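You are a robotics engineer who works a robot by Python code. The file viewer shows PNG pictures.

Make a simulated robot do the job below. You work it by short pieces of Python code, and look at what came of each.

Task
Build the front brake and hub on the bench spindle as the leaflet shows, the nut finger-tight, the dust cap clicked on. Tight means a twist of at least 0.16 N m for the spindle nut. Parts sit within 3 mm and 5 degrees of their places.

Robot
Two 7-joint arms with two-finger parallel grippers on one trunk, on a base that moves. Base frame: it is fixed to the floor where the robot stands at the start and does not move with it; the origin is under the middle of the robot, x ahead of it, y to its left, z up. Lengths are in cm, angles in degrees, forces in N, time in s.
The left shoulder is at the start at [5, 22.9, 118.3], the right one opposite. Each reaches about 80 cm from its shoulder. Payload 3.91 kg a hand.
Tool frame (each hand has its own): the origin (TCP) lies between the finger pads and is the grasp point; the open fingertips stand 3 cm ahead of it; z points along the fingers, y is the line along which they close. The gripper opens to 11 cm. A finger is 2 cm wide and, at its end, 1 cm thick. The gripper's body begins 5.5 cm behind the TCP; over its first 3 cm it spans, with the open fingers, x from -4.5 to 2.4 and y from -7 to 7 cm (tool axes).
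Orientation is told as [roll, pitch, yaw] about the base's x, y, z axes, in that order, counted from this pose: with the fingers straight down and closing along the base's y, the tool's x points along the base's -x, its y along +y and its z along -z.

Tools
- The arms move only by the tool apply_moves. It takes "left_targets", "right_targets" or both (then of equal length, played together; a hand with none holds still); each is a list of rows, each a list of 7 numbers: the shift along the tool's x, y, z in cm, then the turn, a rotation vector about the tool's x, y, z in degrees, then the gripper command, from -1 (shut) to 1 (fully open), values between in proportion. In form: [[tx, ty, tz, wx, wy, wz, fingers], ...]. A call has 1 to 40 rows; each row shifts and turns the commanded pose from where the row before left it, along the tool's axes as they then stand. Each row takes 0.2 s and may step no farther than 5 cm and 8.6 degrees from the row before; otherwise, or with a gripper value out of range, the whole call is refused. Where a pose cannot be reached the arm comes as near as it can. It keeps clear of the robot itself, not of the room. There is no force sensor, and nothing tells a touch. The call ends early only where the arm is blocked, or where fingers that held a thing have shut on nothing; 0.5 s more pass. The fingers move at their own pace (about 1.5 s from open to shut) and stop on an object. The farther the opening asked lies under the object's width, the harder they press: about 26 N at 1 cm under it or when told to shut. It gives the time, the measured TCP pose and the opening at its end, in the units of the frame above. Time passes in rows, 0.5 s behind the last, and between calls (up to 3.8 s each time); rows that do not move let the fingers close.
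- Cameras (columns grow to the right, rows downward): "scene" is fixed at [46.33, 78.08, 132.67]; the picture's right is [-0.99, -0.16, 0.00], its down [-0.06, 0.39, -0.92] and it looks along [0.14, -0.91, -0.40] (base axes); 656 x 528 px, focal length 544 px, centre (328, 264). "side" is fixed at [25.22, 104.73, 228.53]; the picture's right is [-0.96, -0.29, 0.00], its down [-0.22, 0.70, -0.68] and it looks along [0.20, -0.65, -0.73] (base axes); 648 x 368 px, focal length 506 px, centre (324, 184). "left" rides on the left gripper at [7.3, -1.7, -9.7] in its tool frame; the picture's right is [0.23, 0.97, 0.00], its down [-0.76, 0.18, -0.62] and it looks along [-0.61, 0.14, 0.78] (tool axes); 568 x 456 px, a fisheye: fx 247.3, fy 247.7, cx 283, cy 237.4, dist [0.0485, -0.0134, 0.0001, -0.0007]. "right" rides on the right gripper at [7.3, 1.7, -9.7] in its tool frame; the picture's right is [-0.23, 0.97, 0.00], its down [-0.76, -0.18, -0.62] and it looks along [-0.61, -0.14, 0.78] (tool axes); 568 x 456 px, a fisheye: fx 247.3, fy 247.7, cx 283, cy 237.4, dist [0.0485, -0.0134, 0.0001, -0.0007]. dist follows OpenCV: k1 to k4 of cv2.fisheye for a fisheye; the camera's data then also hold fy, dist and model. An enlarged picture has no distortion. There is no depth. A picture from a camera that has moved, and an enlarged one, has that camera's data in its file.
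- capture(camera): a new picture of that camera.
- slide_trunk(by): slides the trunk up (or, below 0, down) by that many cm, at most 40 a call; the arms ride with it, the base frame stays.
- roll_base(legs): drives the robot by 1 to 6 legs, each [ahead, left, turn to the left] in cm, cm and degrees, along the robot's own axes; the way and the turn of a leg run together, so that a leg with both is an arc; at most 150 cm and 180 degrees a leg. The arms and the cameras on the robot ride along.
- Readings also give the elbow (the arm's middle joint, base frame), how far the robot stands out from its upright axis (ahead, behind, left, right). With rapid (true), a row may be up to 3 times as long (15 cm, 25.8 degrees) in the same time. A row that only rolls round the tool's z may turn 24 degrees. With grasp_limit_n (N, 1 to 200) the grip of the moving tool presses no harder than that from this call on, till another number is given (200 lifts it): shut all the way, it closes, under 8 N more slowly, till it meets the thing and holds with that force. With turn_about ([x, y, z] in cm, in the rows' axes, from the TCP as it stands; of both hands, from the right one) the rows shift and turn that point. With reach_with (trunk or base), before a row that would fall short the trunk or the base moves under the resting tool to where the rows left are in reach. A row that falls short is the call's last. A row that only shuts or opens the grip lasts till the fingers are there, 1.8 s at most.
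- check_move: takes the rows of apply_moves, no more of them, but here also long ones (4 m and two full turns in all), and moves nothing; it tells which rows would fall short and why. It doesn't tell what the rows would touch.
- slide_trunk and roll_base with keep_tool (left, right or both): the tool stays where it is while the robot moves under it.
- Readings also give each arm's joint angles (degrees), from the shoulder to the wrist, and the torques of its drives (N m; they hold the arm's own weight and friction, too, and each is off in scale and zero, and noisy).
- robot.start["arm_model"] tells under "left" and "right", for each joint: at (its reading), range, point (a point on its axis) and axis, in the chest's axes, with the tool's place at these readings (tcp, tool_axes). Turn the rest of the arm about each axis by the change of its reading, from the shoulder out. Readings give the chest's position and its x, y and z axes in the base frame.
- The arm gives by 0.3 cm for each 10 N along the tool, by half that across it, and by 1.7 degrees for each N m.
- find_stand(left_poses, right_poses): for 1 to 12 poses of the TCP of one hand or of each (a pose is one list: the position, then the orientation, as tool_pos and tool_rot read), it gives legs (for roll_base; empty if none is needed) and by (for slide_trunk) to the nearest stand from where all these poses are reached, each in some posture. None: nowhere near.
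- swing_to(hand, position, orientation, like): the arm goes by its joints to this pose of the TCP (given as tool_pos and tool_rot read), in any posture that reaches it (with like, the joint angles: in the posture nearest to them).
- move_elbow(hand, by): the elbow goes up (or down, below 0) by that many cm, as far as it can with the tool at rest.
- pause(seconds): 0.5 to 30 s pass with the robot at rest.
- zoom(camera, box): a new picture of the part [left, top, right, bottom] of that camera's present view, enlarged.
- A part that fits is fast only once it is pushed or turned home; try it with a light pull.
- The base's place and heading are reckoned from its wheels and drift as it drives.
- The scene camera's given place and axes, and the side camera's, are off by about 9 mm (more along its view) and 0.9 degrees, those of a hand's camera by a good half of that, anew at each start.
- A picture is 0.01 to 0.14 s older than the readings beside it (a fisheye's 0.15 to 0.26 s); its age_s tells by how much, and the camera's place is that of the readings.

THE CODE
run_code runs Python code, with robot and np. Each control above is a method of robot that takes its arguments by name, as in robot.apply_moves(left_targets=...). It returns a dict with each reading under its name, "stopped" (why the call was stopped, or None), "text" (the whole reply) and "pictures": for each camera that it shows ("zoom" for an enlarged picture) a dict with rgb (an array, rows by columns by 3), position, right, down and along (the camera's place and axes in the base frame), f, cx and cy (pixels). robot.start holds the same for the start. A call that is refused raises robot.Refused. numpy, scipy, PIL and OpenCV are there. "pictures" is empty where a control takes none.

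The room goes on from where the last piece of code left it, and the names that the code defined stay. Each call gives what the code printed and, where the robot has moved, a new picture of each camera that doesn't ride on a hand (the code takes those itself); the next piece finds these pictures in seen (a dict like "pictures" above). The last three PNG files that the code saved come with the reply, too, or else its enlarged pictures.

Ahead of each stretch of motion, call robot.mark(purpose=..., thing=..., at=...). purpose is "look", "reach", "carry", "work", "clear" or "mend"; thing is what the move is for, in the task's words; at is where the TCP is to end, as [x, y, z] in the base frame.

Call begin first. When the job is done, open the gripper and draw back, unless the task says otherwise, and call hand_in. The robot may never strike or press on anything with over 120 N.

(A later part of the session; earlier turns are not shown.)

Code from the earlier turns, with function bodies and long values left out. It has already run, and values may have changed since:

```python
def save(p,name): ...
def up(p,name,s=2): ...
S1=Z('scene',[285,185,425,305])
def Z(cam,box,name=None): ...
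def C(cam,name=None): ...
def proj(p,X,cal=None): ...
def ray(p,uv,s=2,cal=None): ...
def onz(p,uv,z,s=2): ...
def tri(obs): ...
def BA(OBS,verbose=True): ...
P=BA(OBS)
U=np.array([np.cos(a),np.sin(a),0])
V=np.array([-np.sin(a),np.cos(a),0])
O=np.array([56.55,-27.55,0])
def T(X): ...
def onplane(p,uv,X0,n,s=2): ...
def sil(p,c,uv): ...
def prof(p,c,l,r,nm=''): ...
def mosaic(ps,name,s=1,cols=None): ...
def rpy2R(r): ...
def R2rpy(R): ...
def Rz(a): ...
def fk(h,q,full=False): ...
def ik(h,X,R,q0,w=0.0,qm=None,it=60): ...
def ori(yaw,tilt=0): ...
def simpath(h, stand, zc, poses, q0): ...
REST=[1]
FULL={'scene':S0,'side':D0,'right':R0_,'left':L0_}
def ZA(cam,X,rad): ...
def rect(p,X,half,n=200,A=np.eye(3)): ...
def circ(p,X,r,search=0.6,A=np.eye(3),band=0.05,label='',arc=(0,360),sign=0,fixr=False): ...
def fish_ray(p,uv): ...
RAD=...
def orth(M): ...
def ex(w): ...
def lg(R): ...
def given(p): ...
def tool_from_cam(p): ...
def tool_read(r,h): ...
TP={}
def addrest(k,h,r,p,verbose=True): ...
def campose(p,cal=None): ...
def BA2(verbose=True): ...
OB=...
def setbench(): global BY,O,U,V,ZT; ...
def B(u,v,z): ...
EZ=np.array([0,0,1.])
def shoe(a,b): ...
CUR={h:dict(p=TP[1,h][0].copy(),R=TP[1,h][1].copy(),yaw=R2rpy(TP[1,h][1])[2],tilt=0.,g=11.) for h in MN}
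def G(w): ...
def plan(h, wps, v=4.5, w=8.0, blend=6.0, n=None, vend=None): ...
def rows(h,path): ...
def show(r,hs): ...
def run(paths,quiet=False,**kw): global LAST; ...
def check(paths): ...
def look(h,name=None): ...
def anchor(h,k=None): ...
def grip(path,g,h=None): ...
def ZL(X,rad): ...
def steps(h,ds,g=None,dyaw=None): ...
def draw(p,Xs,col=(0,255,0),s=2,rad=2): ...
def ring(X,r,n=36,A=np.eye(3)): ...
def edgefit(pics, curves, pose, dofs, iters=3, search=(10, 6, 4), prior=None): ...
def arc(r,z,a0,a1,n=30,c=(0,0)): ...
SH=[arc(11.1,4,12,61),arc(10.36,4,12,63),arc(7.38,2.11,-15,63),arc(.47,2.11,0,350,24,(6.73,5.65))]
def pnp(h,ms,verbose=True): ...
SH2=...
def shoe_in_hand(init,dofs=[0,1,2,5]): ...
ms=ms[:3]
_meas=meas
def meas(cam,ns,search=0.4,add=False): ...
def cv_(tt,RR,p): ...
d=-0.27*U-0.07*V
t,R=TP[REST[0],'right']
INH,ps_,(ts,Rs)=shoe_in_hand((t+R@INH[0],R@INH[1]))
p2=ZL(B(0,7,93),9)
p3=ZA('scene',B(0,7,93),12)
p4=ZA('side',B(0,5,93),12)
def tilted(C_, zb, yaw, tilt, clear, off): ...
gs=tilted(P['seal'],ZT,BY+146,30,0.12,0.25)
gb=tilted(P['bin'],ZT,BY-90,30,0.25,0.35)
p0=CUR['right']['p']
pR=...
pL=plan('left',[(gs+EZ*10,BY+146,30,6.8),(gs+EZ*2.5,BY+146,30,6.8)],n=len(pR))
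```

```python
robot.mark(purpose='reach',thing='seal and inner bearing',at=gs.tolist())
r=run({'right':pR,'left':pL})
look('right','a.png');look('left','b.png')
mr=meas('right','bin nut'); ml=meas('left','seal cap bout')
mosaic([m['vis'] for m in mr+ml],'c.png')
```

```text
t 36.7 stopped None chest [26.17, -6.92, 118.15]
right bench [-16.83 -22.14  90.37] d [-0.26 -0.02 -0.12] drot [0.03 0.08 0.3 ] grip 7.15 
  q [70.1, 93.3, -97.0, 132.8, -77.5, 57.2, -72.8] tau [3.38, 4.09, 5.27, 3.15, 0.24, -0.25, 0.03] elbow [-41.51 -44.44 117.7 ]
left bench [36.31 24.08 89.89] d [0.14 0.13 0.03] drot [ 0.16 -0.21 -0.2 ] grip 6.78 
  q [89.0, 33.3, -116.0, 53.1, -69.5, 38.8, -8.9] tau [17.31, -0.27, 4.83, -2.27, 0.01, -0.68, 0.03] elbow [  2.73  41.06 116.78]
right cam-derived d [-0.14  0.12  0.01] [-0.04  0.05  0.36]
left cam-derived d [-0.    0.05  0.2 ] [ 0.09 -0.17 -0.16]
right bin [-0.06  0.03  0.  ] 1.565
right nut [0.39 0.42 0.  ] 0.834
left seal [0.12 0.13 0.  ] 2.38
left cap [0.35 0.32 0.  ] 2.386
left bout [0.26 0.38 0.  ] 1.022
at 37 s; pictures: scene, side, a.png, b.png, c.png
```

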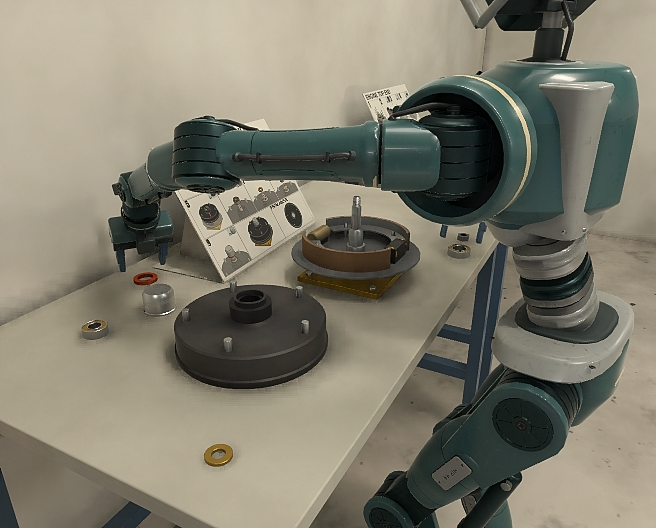

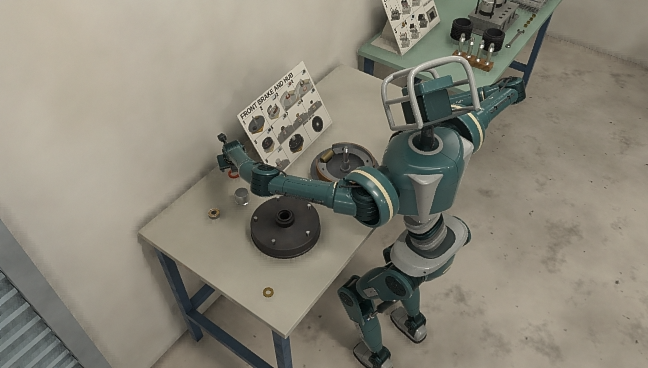

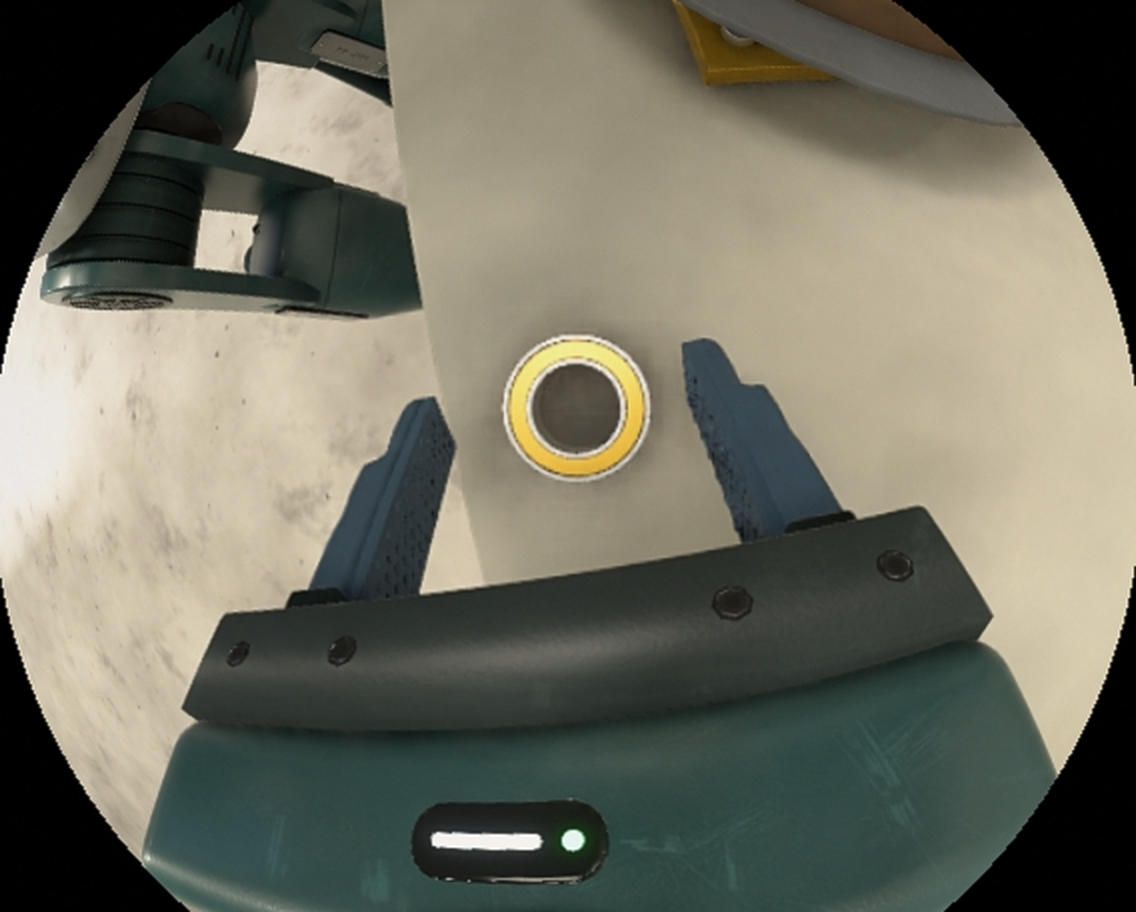

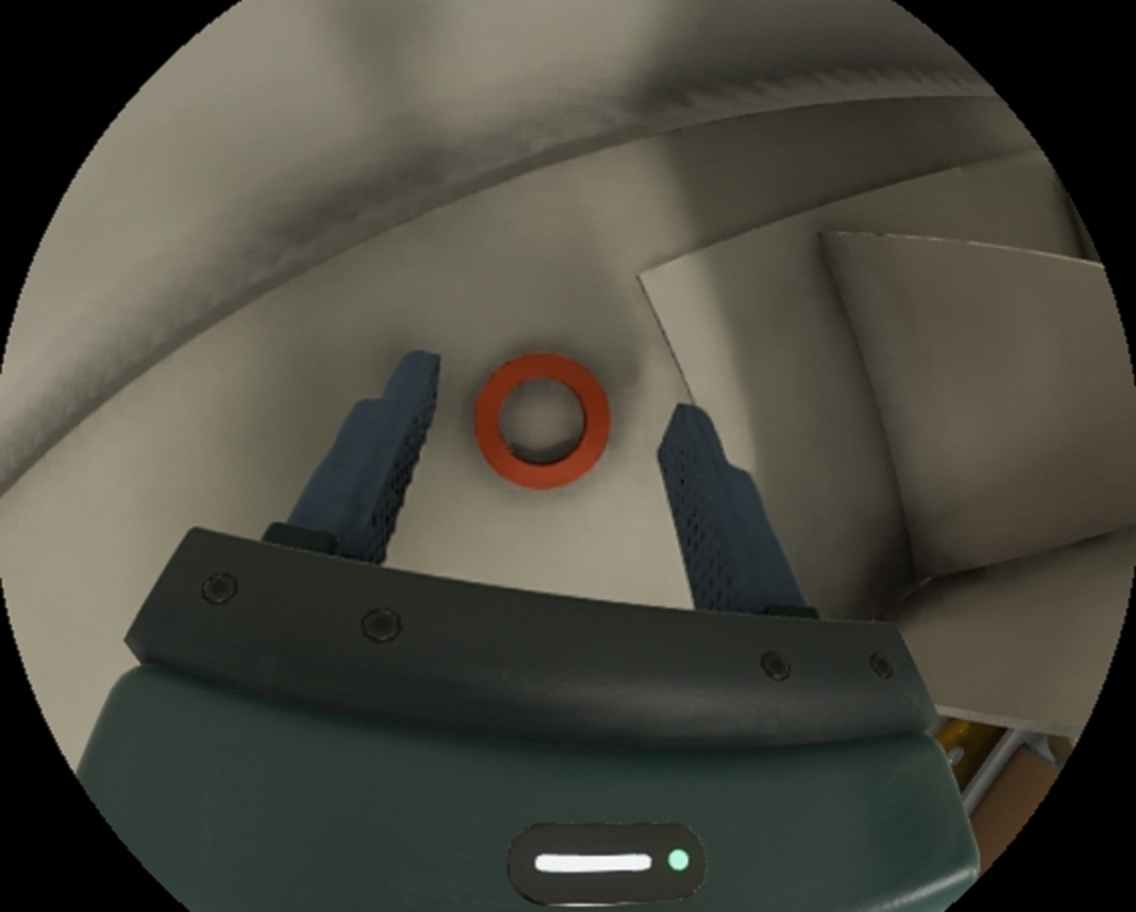

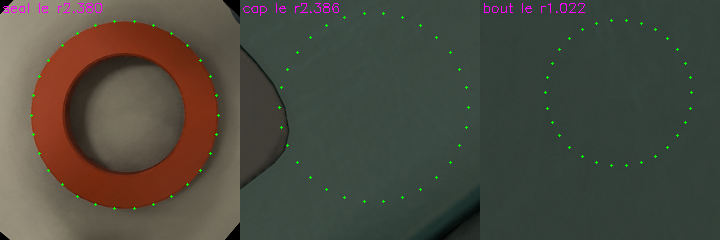

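```python
def padpts(h,w,k=None):
    t,R=TP[REST[0] if k is None else k,h]
    L=[[x,y,z] for y in(-w/2-.1,w/2+.1) for x,z in [(-1,1),(-1,2),(-1,3),(-.5,3),(0,3),(.5,3),(1,3),(1,2),(1,1)]]
    return t+np.array(L)@R.T
pnp('left',ml[:1])
pb=ZA('right',P['bin'],3.2); mb=[circ(pb,P['bin'],rr,search=.2) for rr in (1.75,2.35,2.6)]; print([(m['X']-P['bin'],m['r']) for m in mb])
mb[1]['n']='bin'; pnp('right',[mb[1]])
pa=ZA('scene',P['seal']+EZ*2,6); draw(pa,padpts('left',6.78)); draw(pa,ring(P['seal'],2.4),(0,0,255)); up(pa['_v'],'a.png',1)
pc=ZA('scene',P['bin']+EZ*2,6); draw(pc,padpts('right',7.15)); draw(pc,ring(P['bin'],2.6),(0,0,255)); up(pc['_v'],'b.png',1)
mosaic([m['vis'] for m in mb],'c.png',2)
```

```text
pnp [-0.11 -0.12  0.01 -0.01  0.01 -0.  ] res [0.56 0.02] | true-cmd [-0.04 -0.02  0.12] [ 0.12 -0.19 -0.18]
[(array([-0.02,  0.03,  0.  ]), np.float64(1.7309485221940322)), (array([-0.03,  0.08,  0.  ]), np.float64(2.343550896578589)), (array([-0.06,  0.03,  0.  ]), np.float64(2.517592571854888))]
pnp [ 0.03 -0.08 -0.   -0.   -0.   -0.  ] res [0.2  0.16] | true-cmd [-0.18 -0.03 -0.06] [-0.01  0.06  0.33]
at 37 s; pictures: a.png, b.png, c.png
```

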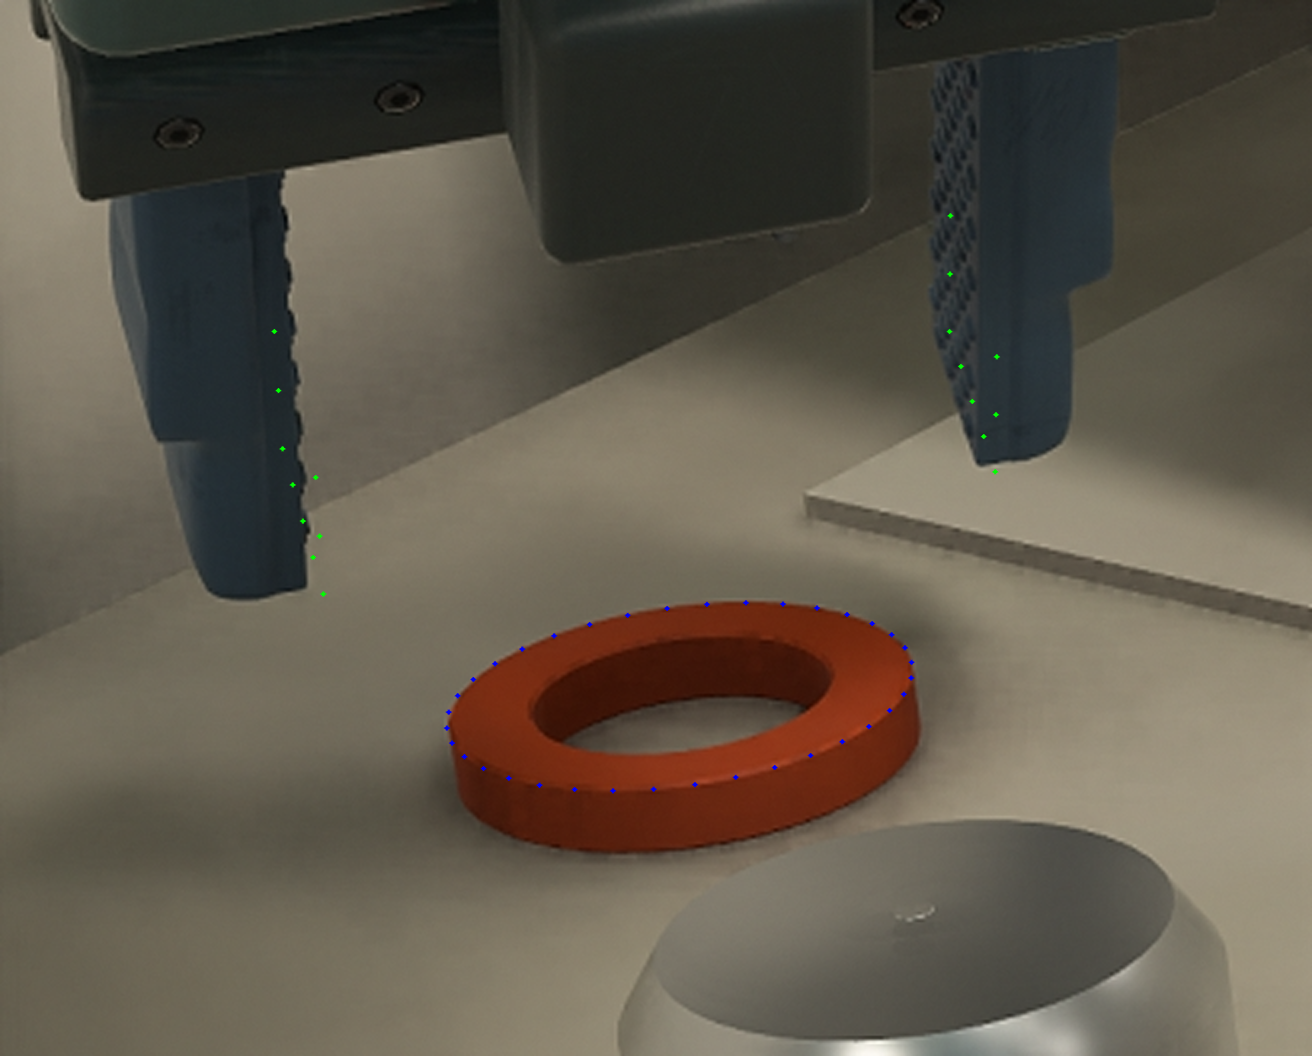

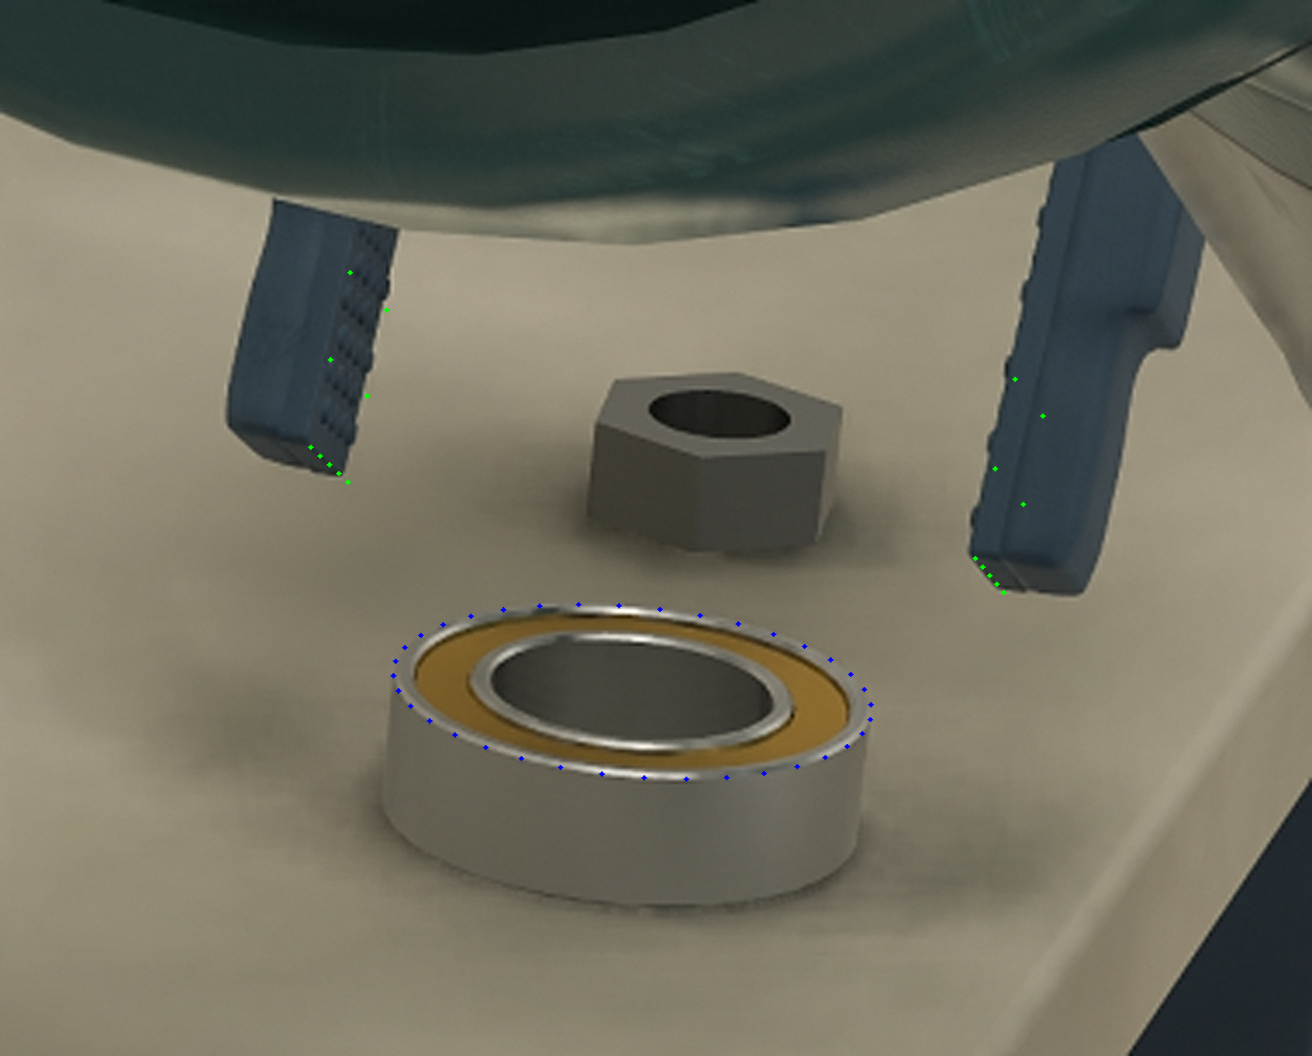

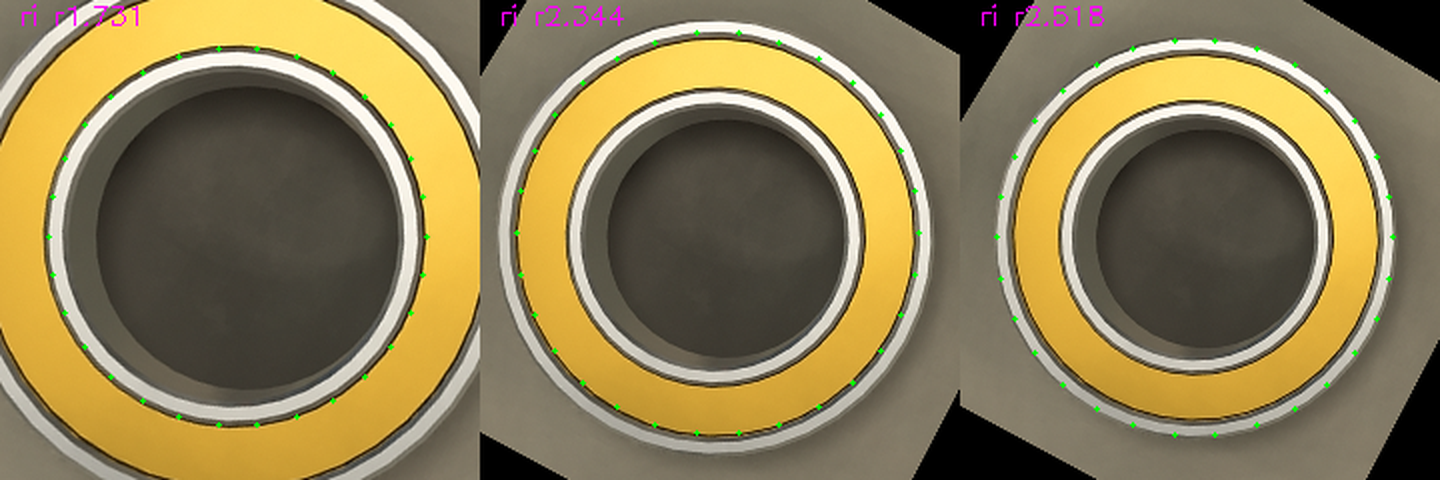

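```python
pa=ZA('left',P['seal']+EZ*1,5.5); m=circ(pa,P['seal'],2.4,search=.3); print(m['X']-P['seal'],m['r'],pa['age_s'],pa['position'],FULL['left']['position'])
m2=circ(pa,P['seal'],1.55,search=.3); print(m2['X']-P['seal'],m2['r'])
ps=ZA('scene',P['seal'],5); print([(x['X']-P['seal'],x['r']) for x in (circ(ps,P['seal'],2.4,search=.2),circ(ps,P['seal'],1.55,search=.2))])
draw(pa,padpts('left',6.78)); up(pa['_v'],'a.png',1)
```

```text
[0.01 0.01 0.  ] 2.37987830942661 0.251 [101.56 -16.3  102.12] [101.56 -16.3  102.12]
[-0.02  0.04  0.  ] 1.543156111969313
[(array([-0.01, -0.  ,  0.  ]), np.float64(2.4095603760643303)), (array([-0.01,  0.  ,  0.  ]), np.float64(1.5172207351021718))]
at 37 s; pictures: a.png
```

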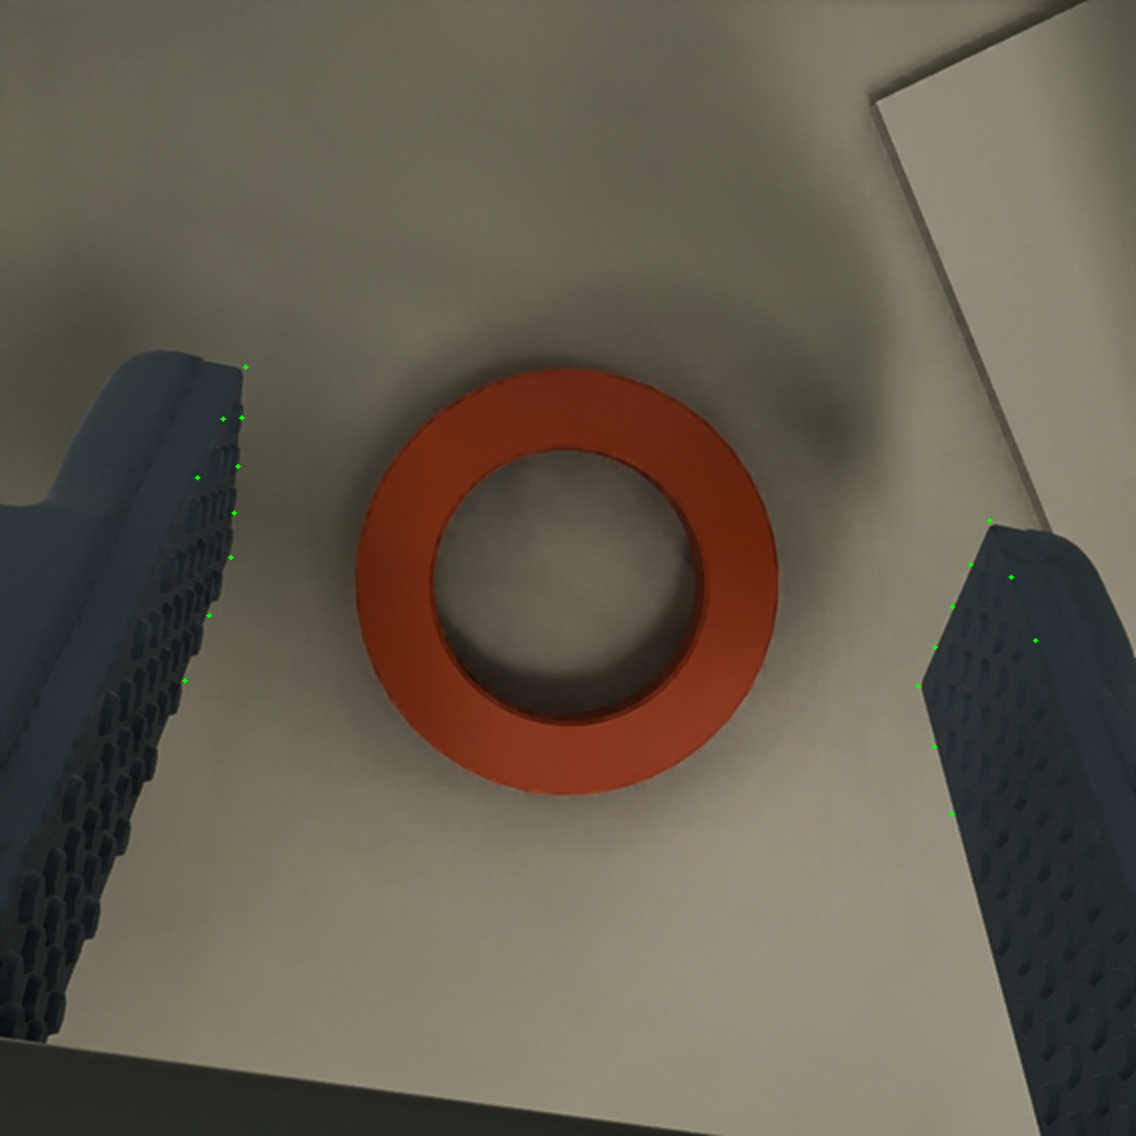

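```python
CUR['left']['p']=CUR['left']['p']+[0.05,0.06,0.09]; CUR['left']['R']=ex([0.1,-0.15,-0.15])@CUR['left']['R']
CUR['right']['p']=CUR['right']['p']+[-0.14,0,-0.04]; CUR['right']['R']=ex([0,0.05,0.25])@CUR['right']['R']
def hold(p,n=1): return p+[p[-1]]*n
pL=plan('left',[(gs,BY+146,30,6.2)],v=1.5,n=4); pR=plan('right',[(gb,BY-90,30,6.6)],v=1.5,n=4)
robot.mark(purpose='reach',thing='seal and inner bearing',at=gs.tolist())
r=run({'left':hold(grip(hold(pL),0)),'right':hold(grip(hold(pR),0))})
look('left');look('right')
pa=ZA('left',P['seal'],4); m=circ(pa,P['seal'],2.4,search=.4); print(m['X']-P['seal'],m['r']); t,R=TP[REST[0],'left']; SEAL=(R.T@(m['X']-t),R.T); print(SEAL[0])
pb=ZA('right',P['bin'],4); m=circ(pb,P['bin'],1.73,search=.4); print(m['X']-P['bin'],m['r']); t,R=TP[REST[0],'right']; BIN=(R.T@(m['X']-t),R.T); print(BIN[0])
mosaic([pa,pb,ZA('scene',P['seal']+EZ,6),ZA('scene',P['bin']+EZ,6)],'a.png',1,2)
```

```text
t 38.8 stopped None chest [26.18, -6.92, 118.15]
left bench [36.21 23.93 87.29] d [-0.    0.02 -0.07] drot [ 0.19 -0.08  0.35] grip 4.67 
  q [85.7, 31.8, -115.5, 50.5, -69.4, 36.8, -9.5] tau [17.75, 0.75, 4.44, -1.84, 0.03, -0.69, 0.0] elbow [  2.87  40.05 115.08]
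right bench [-16.29 -22.    87.53] d [ 0.3  -0.06  0.04] drot [ 0.32 -0.29 -0.25] grip 5.15 
  q [66.8, 89.9, -99.2, 129.4, -80.0, 52.3, -73.7] tau [3.73, 3.98, 4.97, 3.11, 0.3, -0.31, -0.04] elbow [-39.81 -44.36 117.11]
left cam-derived d [ 0.06  0.09 -0.04] [ 0.11 -0.06  0.35]
right cam-derived d [ 0.29 -0.03  0.02] [ 0.06 -0.22 -0.28]
[0.06 0.06 0.  ] 2.3938793643269296
[-0.43 -0.02  2.56]
[ 0.3 -0.1  0. ] 1.721624765796277
[-0.15  0.01  2.11]
at 39 s; pictures: scene, side, a.png
```

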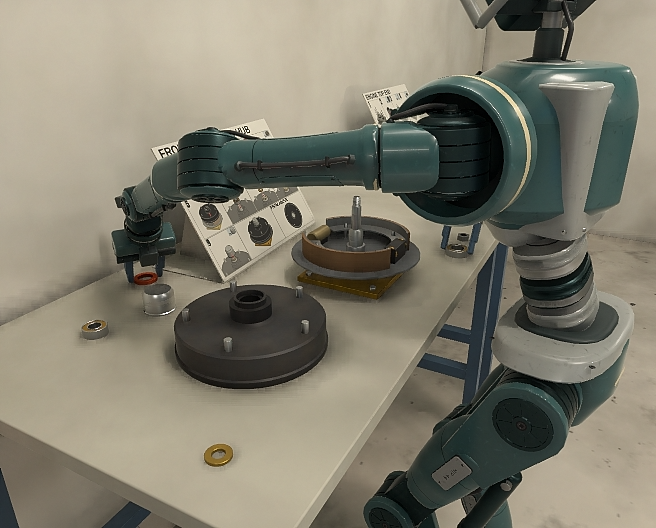

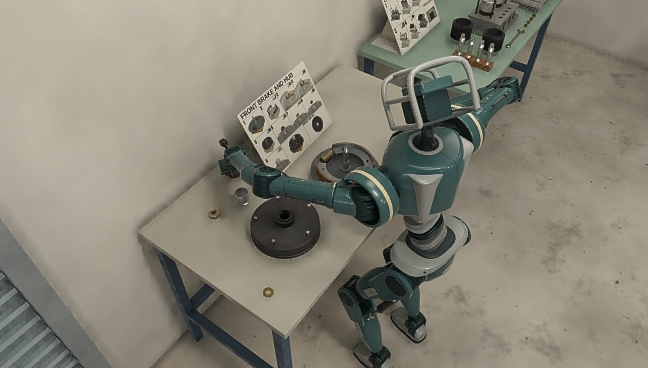

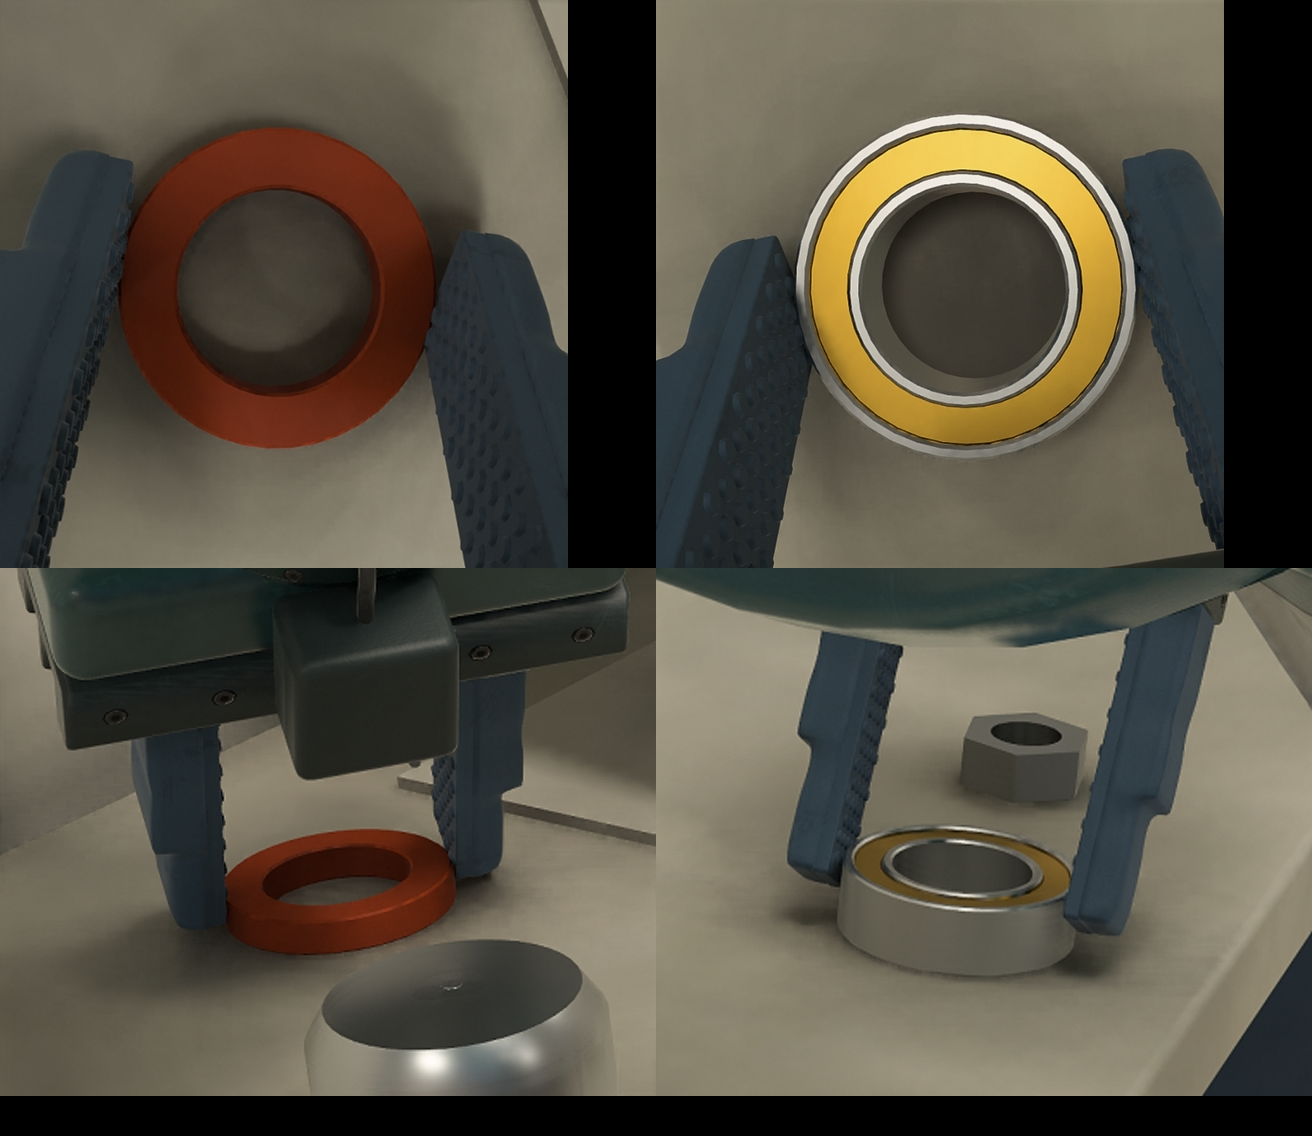

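```python
CUR['right']['p']=CUR['right']['p']+[0.22,-0.04,0.03]; CUR['right']['R']=ex([0.1,-0.15,-0.25])@CUR['right']['R']
CUR['left']['p']=CUR['left']['p']+[0.0,0.02,-0.05]; CUR['left']['R']=ex([0.08,-0.03,0.2])@CUR['left']['R']
def soft(h,path,first=(0.3,0.9)):
    # ease the lift-off: two short rows ahead of the path
    c=CUR[h]; q=path[0]; L=np.linalg.norm(q['p']-c['p']); out=[]
    f=0.3
    return [dict(c,p=c['p']+f*(q['p']-c['p']),R=ex(f*lg(q['R']@c['R'].T))@c['R'])]+path
ys=BY+120; ts_=lambda ztop: O+EZ*ztop-ori(ys,30)@SEAL[0]
pL=soft('left',plan('left',[(B(35.5,24.3,96),BY+146,30,0),(B(18,20,104),BY+136),(ts_(104.5),ys),(ts_(102.6),ys)],v=3.5,blend=5))
check({'left':pL})
robot.mark(purpose='carry',thing='seal',at=ts_(91.55).tolist())
r=run({'left':hold(pL,2)}); look('left','a.png')
ms=meas('left','top pA pC'); t,R=pnp('left',ms)
pa=ZA('left',t+R@SEAL[0],4); m=circ(pa,t+R@SEAL[0],2.4,search=.4); print(T(m['X']),m['r'],R.T@(m['X']-t))
mosaic([pa,ZA('scene',O+EZ*100,8)],'b.png');mosaic([x['vis'] for x in ms+[m]],'c.png')
```

```text
19 every row is in reach
t 43.3 stopped None chest [26.18, -6.92, 118.15]
left bench [ -0.37   0.75 105.05] d [ 0.08 -0.06  0.01] drot [-0.15  0.23 -0.1 ] grip 4.67 
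  q [120.7, 23.7, -111.7, 126.7, -99.0, 48.7, 60.1] tau [10.95, 1.62, 5.19, -3.15, -0.24, -0.4, -0.03] elbow [  0.2   36.78 132.45]
left cam-derived d [ 0.11 -0.19  0.1 ] [-0.29  0.21 -0.06]
left top [ 0.07 -0.04  0.  ] 0.598
left pA [ 0.08 -0.08  0.  ] 0.192
left pC [ 0.05 -0.09  0.  ] 0.193
pnp [-0.08  0.05 -0.07  0.04 -0.01 -0.01] res [ 0.53 -0.41 -0.18  0.14 -0.49  0.74] | true-cmd [ 0.02 -0.08 -0.01] [-0.17  0.22 -0.1 ]
[  0.04  -0.08 102.59] 2.3929971716009737 [-0.43 -0.02  2.57]
at 43 s; pictures: scene, side, a.png, b.png, c.png
```

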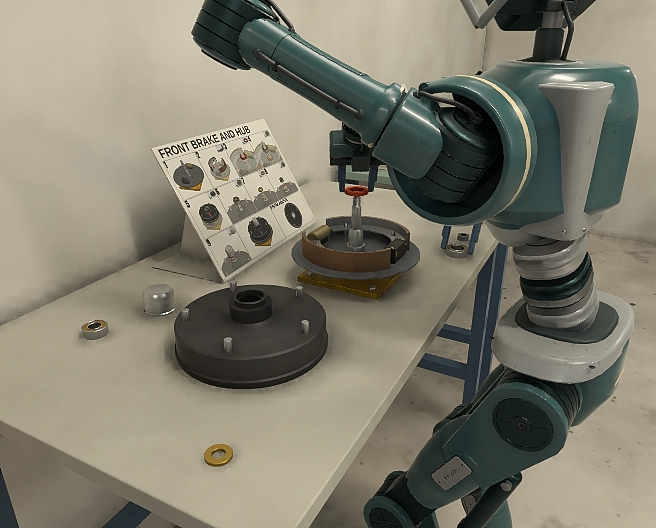

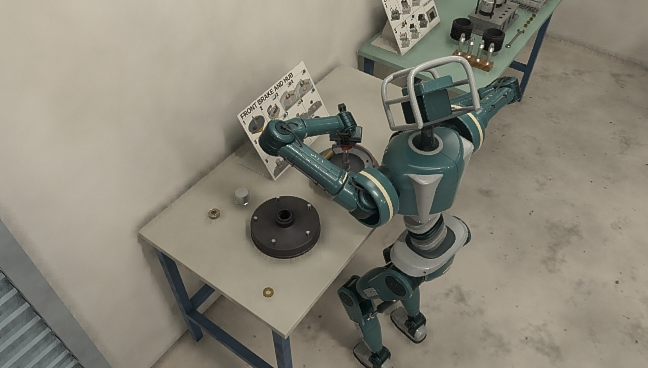

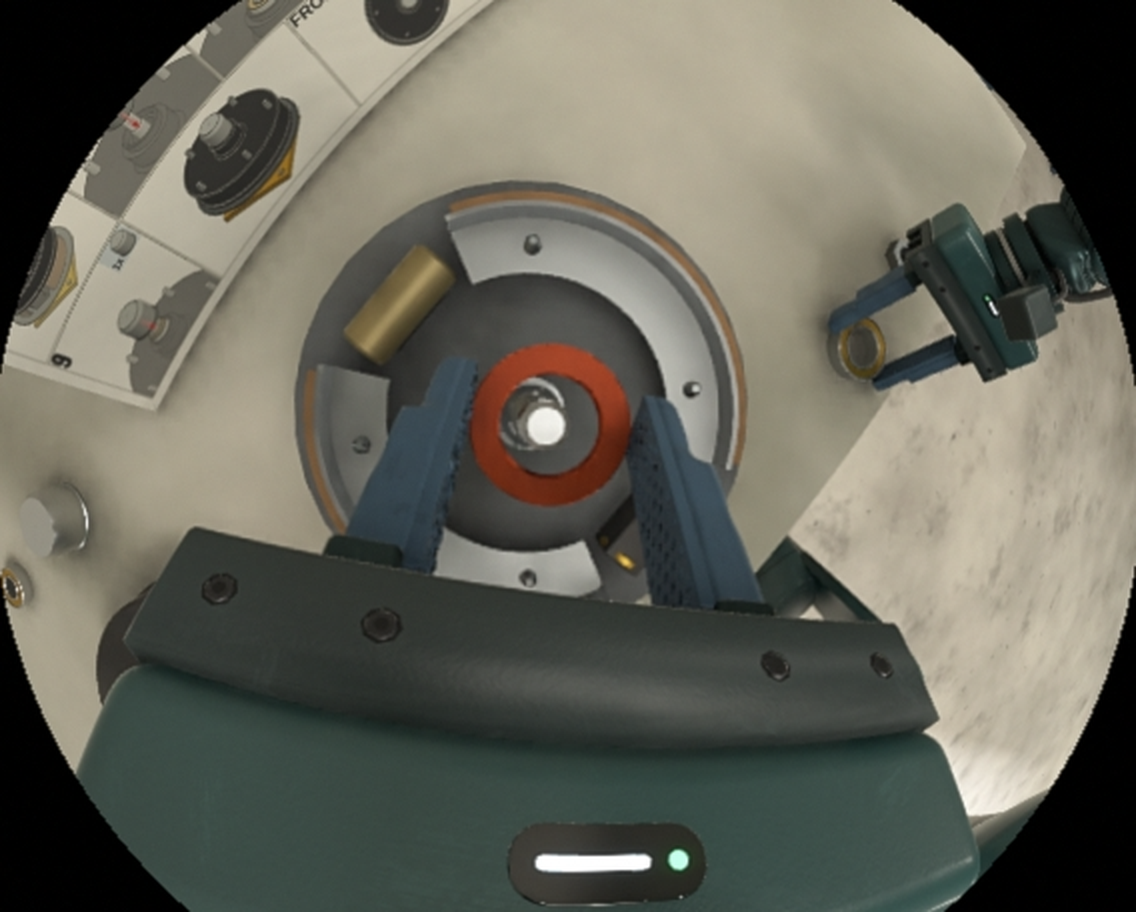

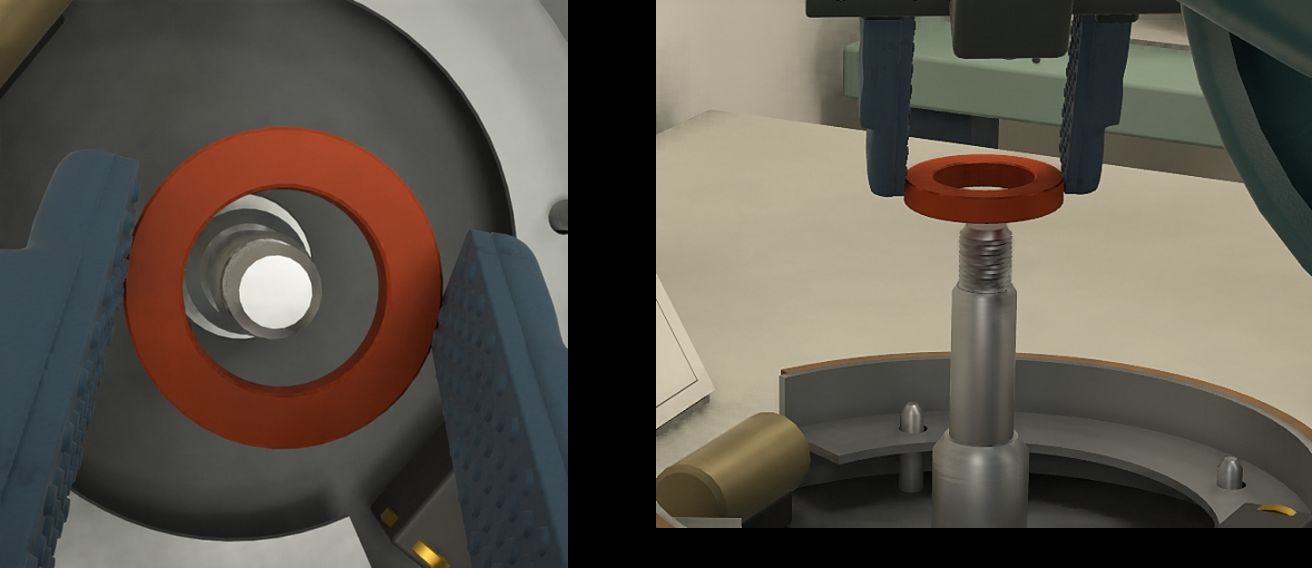

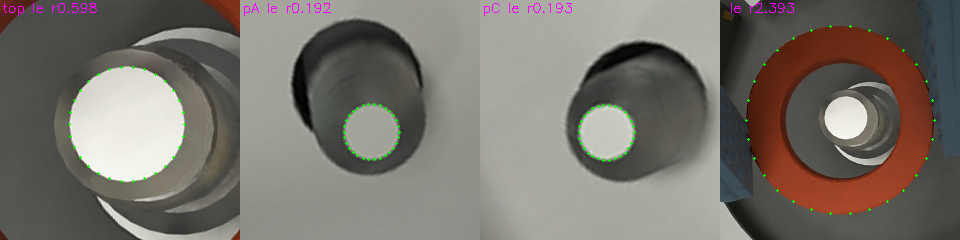

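```python
OB.extend((x['n'],x['p'],x['uv'],3.0) for x in ms)
anchor('left')
def line(h,target,R,zs):
    # straight descent through the given heights above the target; sideways and lean errors go in the first rows
    c=CUR[h]; out=[]
    for i,z in enumerate(zs):
        f=min(1,(i+1)/2); p=c['p']+f*(target-c['p']); p[2]=target[2]+z
        out.append(dict(c,p=p,R=ex(f*lg(R@c['R'].T))@c['R']))
    return out
pL=line('left',ts_(91.54),ori(ys,30),[10.2,8.4,6.3,4.8,4.0,3.5,3.0,2.4,1.7,1.0,.5,.15,-.05])
robot.mark(purpose='carry',thing='seal',at=ts_(91.54).tolist())
r=run({'left':hold(pL)}); look('left','a.png')
ms=meas('left','top pA pC'); t,R=pnp('left',ms)
pa=ZA('left',t+R@SEAL[0],5); m=circ(pa,t+R@SEAL[0],2.4,search=.4); print(T(m['X']),m['r'],R.T@(m['X']-t))
mosaic([pa,ZA('scene',O+EZ*94,8)],'b.png')
```

```text
t 46.2 stopped None chest [26.17, -6.94, 118.1]
left bench [-0.54  0.83 94.1 ] d [-0.06  0.07  0.17] drot [-0.03 -0.36 -0.05] grip 4.67 
  q [105.6, 19.5, -120.7, 125.6, -125.8, 47.5, 73.8] tau [11.55, 1.3, 3.97, 1.14, -0.03, 0.16, 0.04] elbow [  3.39  34.07 125.14]
left cam-derived d [-0.08  0.05  0.11] [-0.09 -0.22 -0.1 ]
left top [-0.03 -0.03  0.  ] 0.572
left pA [-0.09  0.15  0.  ] 0.188
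left pC [0.1  0.08 0.  ] 0.186
pnp [ 0.07 -0.    0.23 -0.06  0.06 -0.04] res [-2.09  0.21  0.68 -0.29  0.48  0.08] | true-cmd [0.   0.06 0.37] [-0.12 -0.23 -0.11]
[-0.    0.05 91.87] 2.3992677203193535 [-0.43 -0.02  2.57]
at 46 s; pictures: scene, side, a.png, b.png
```

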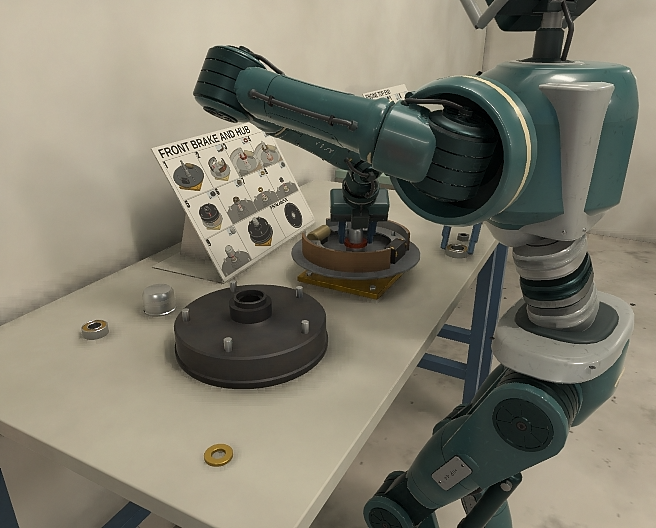

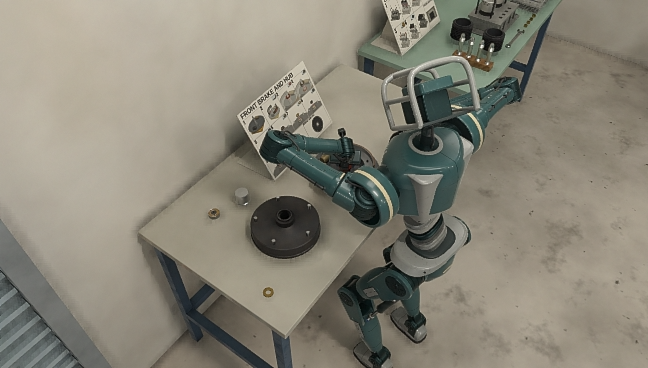

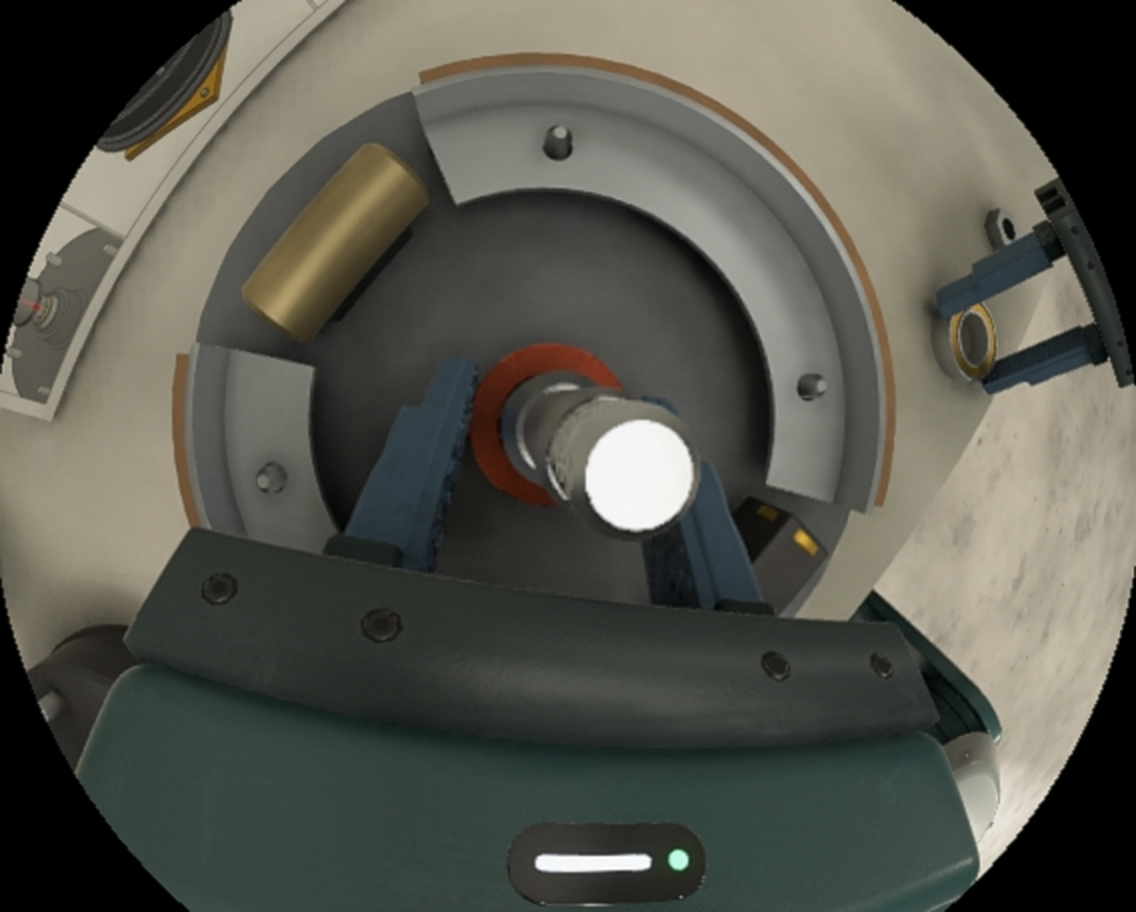

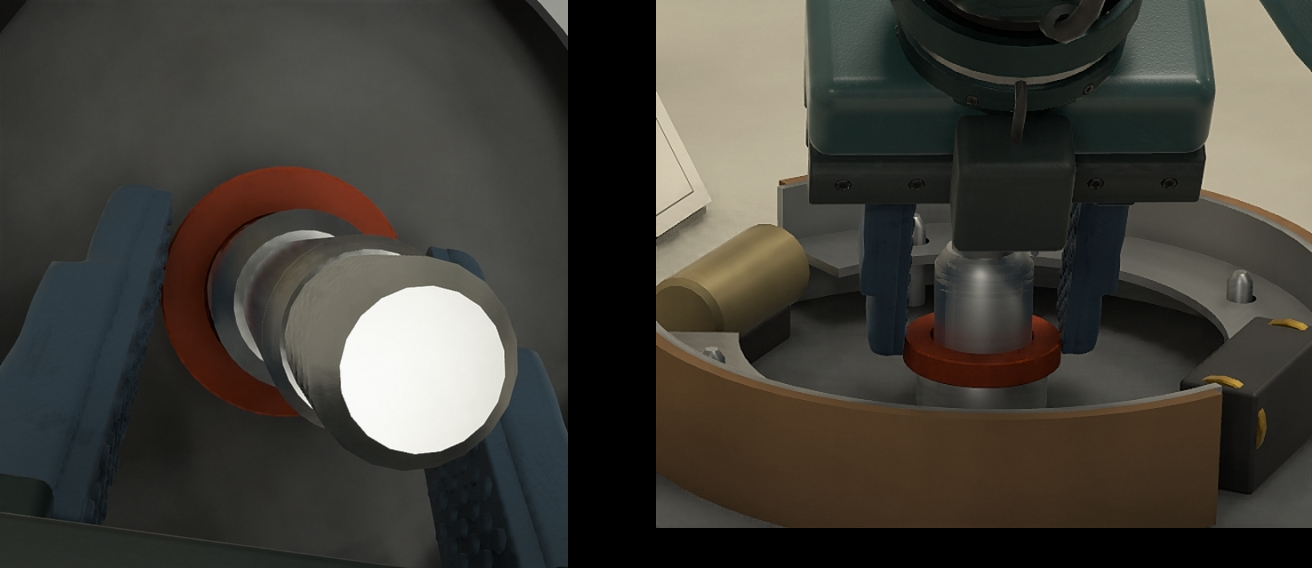

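```python
def cyl_curves(specs):
    # specs: (radius, z, kind): 'near' the half facing the camera, 'all', 'far'; ('side', r, z0, z1)
    def f(tt,RR,p):
        o,_=campose(p); d=RR.T@(o-tt); a=np.degrees(np.arctan2(d[1],d[0])); out=[]
        for s in (specs[p['cam']] if isinstance(specs,dict) else specs):
            if s[0]=='side':
                b=np.degrees(np.arccos(min(1,s[1]/np.hypot(*d[:2]))))
                for sg in(-1,1): out.append(np.linspace(arc(s[1],s[2],a+sg*b,0)[0],arc(s[1],s[3],a+sg*b,0)[0],8))
            else:
                lim={'near':(-75,75),'all':(-178,178),'far':(105,255)}.get(s[2],s[2]); out.append(arc(s[0],s[1],a+lim[0],a+lim[1],int(abs(lim[1]-lim[0])/6)+2))
        return out
    return f
ps=ZA('scene',O+EZ*92,4)
tt,RR=edgefit([ps],cyl_curves([(2.4,-.73,'near'),('side',2.4,-.6,-.1),(2.4,0,(100,130)),(2.4,0,(-130,-100))]),(O+EZ*91.7,np.eye(3)),[0,2],search=(8,4,3)); print(T(tt))
draw(ps,ring(O+EZ*90.81,1.95),(0,0,255),s=1,rad=1); up(ps['_v'],'a.png')
S1.pop('_v',None); draw(S1,ring(O+EZ*90.81,1.95),(0,0,255),s=4,rad=2); draw(S1,ring(O+EZ*89.5,1.95),(0,255,0),s=4,rad=2); up(S1['_v'][700:1300,1000:1700],'b.png')
```

```text
edgefit [-0.    0.   -0.09  0.    0.    0.  ] n 57 med 0.45
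[-0.   -0.   91.61]
at 46 s; pictures: a.png, b.png
```

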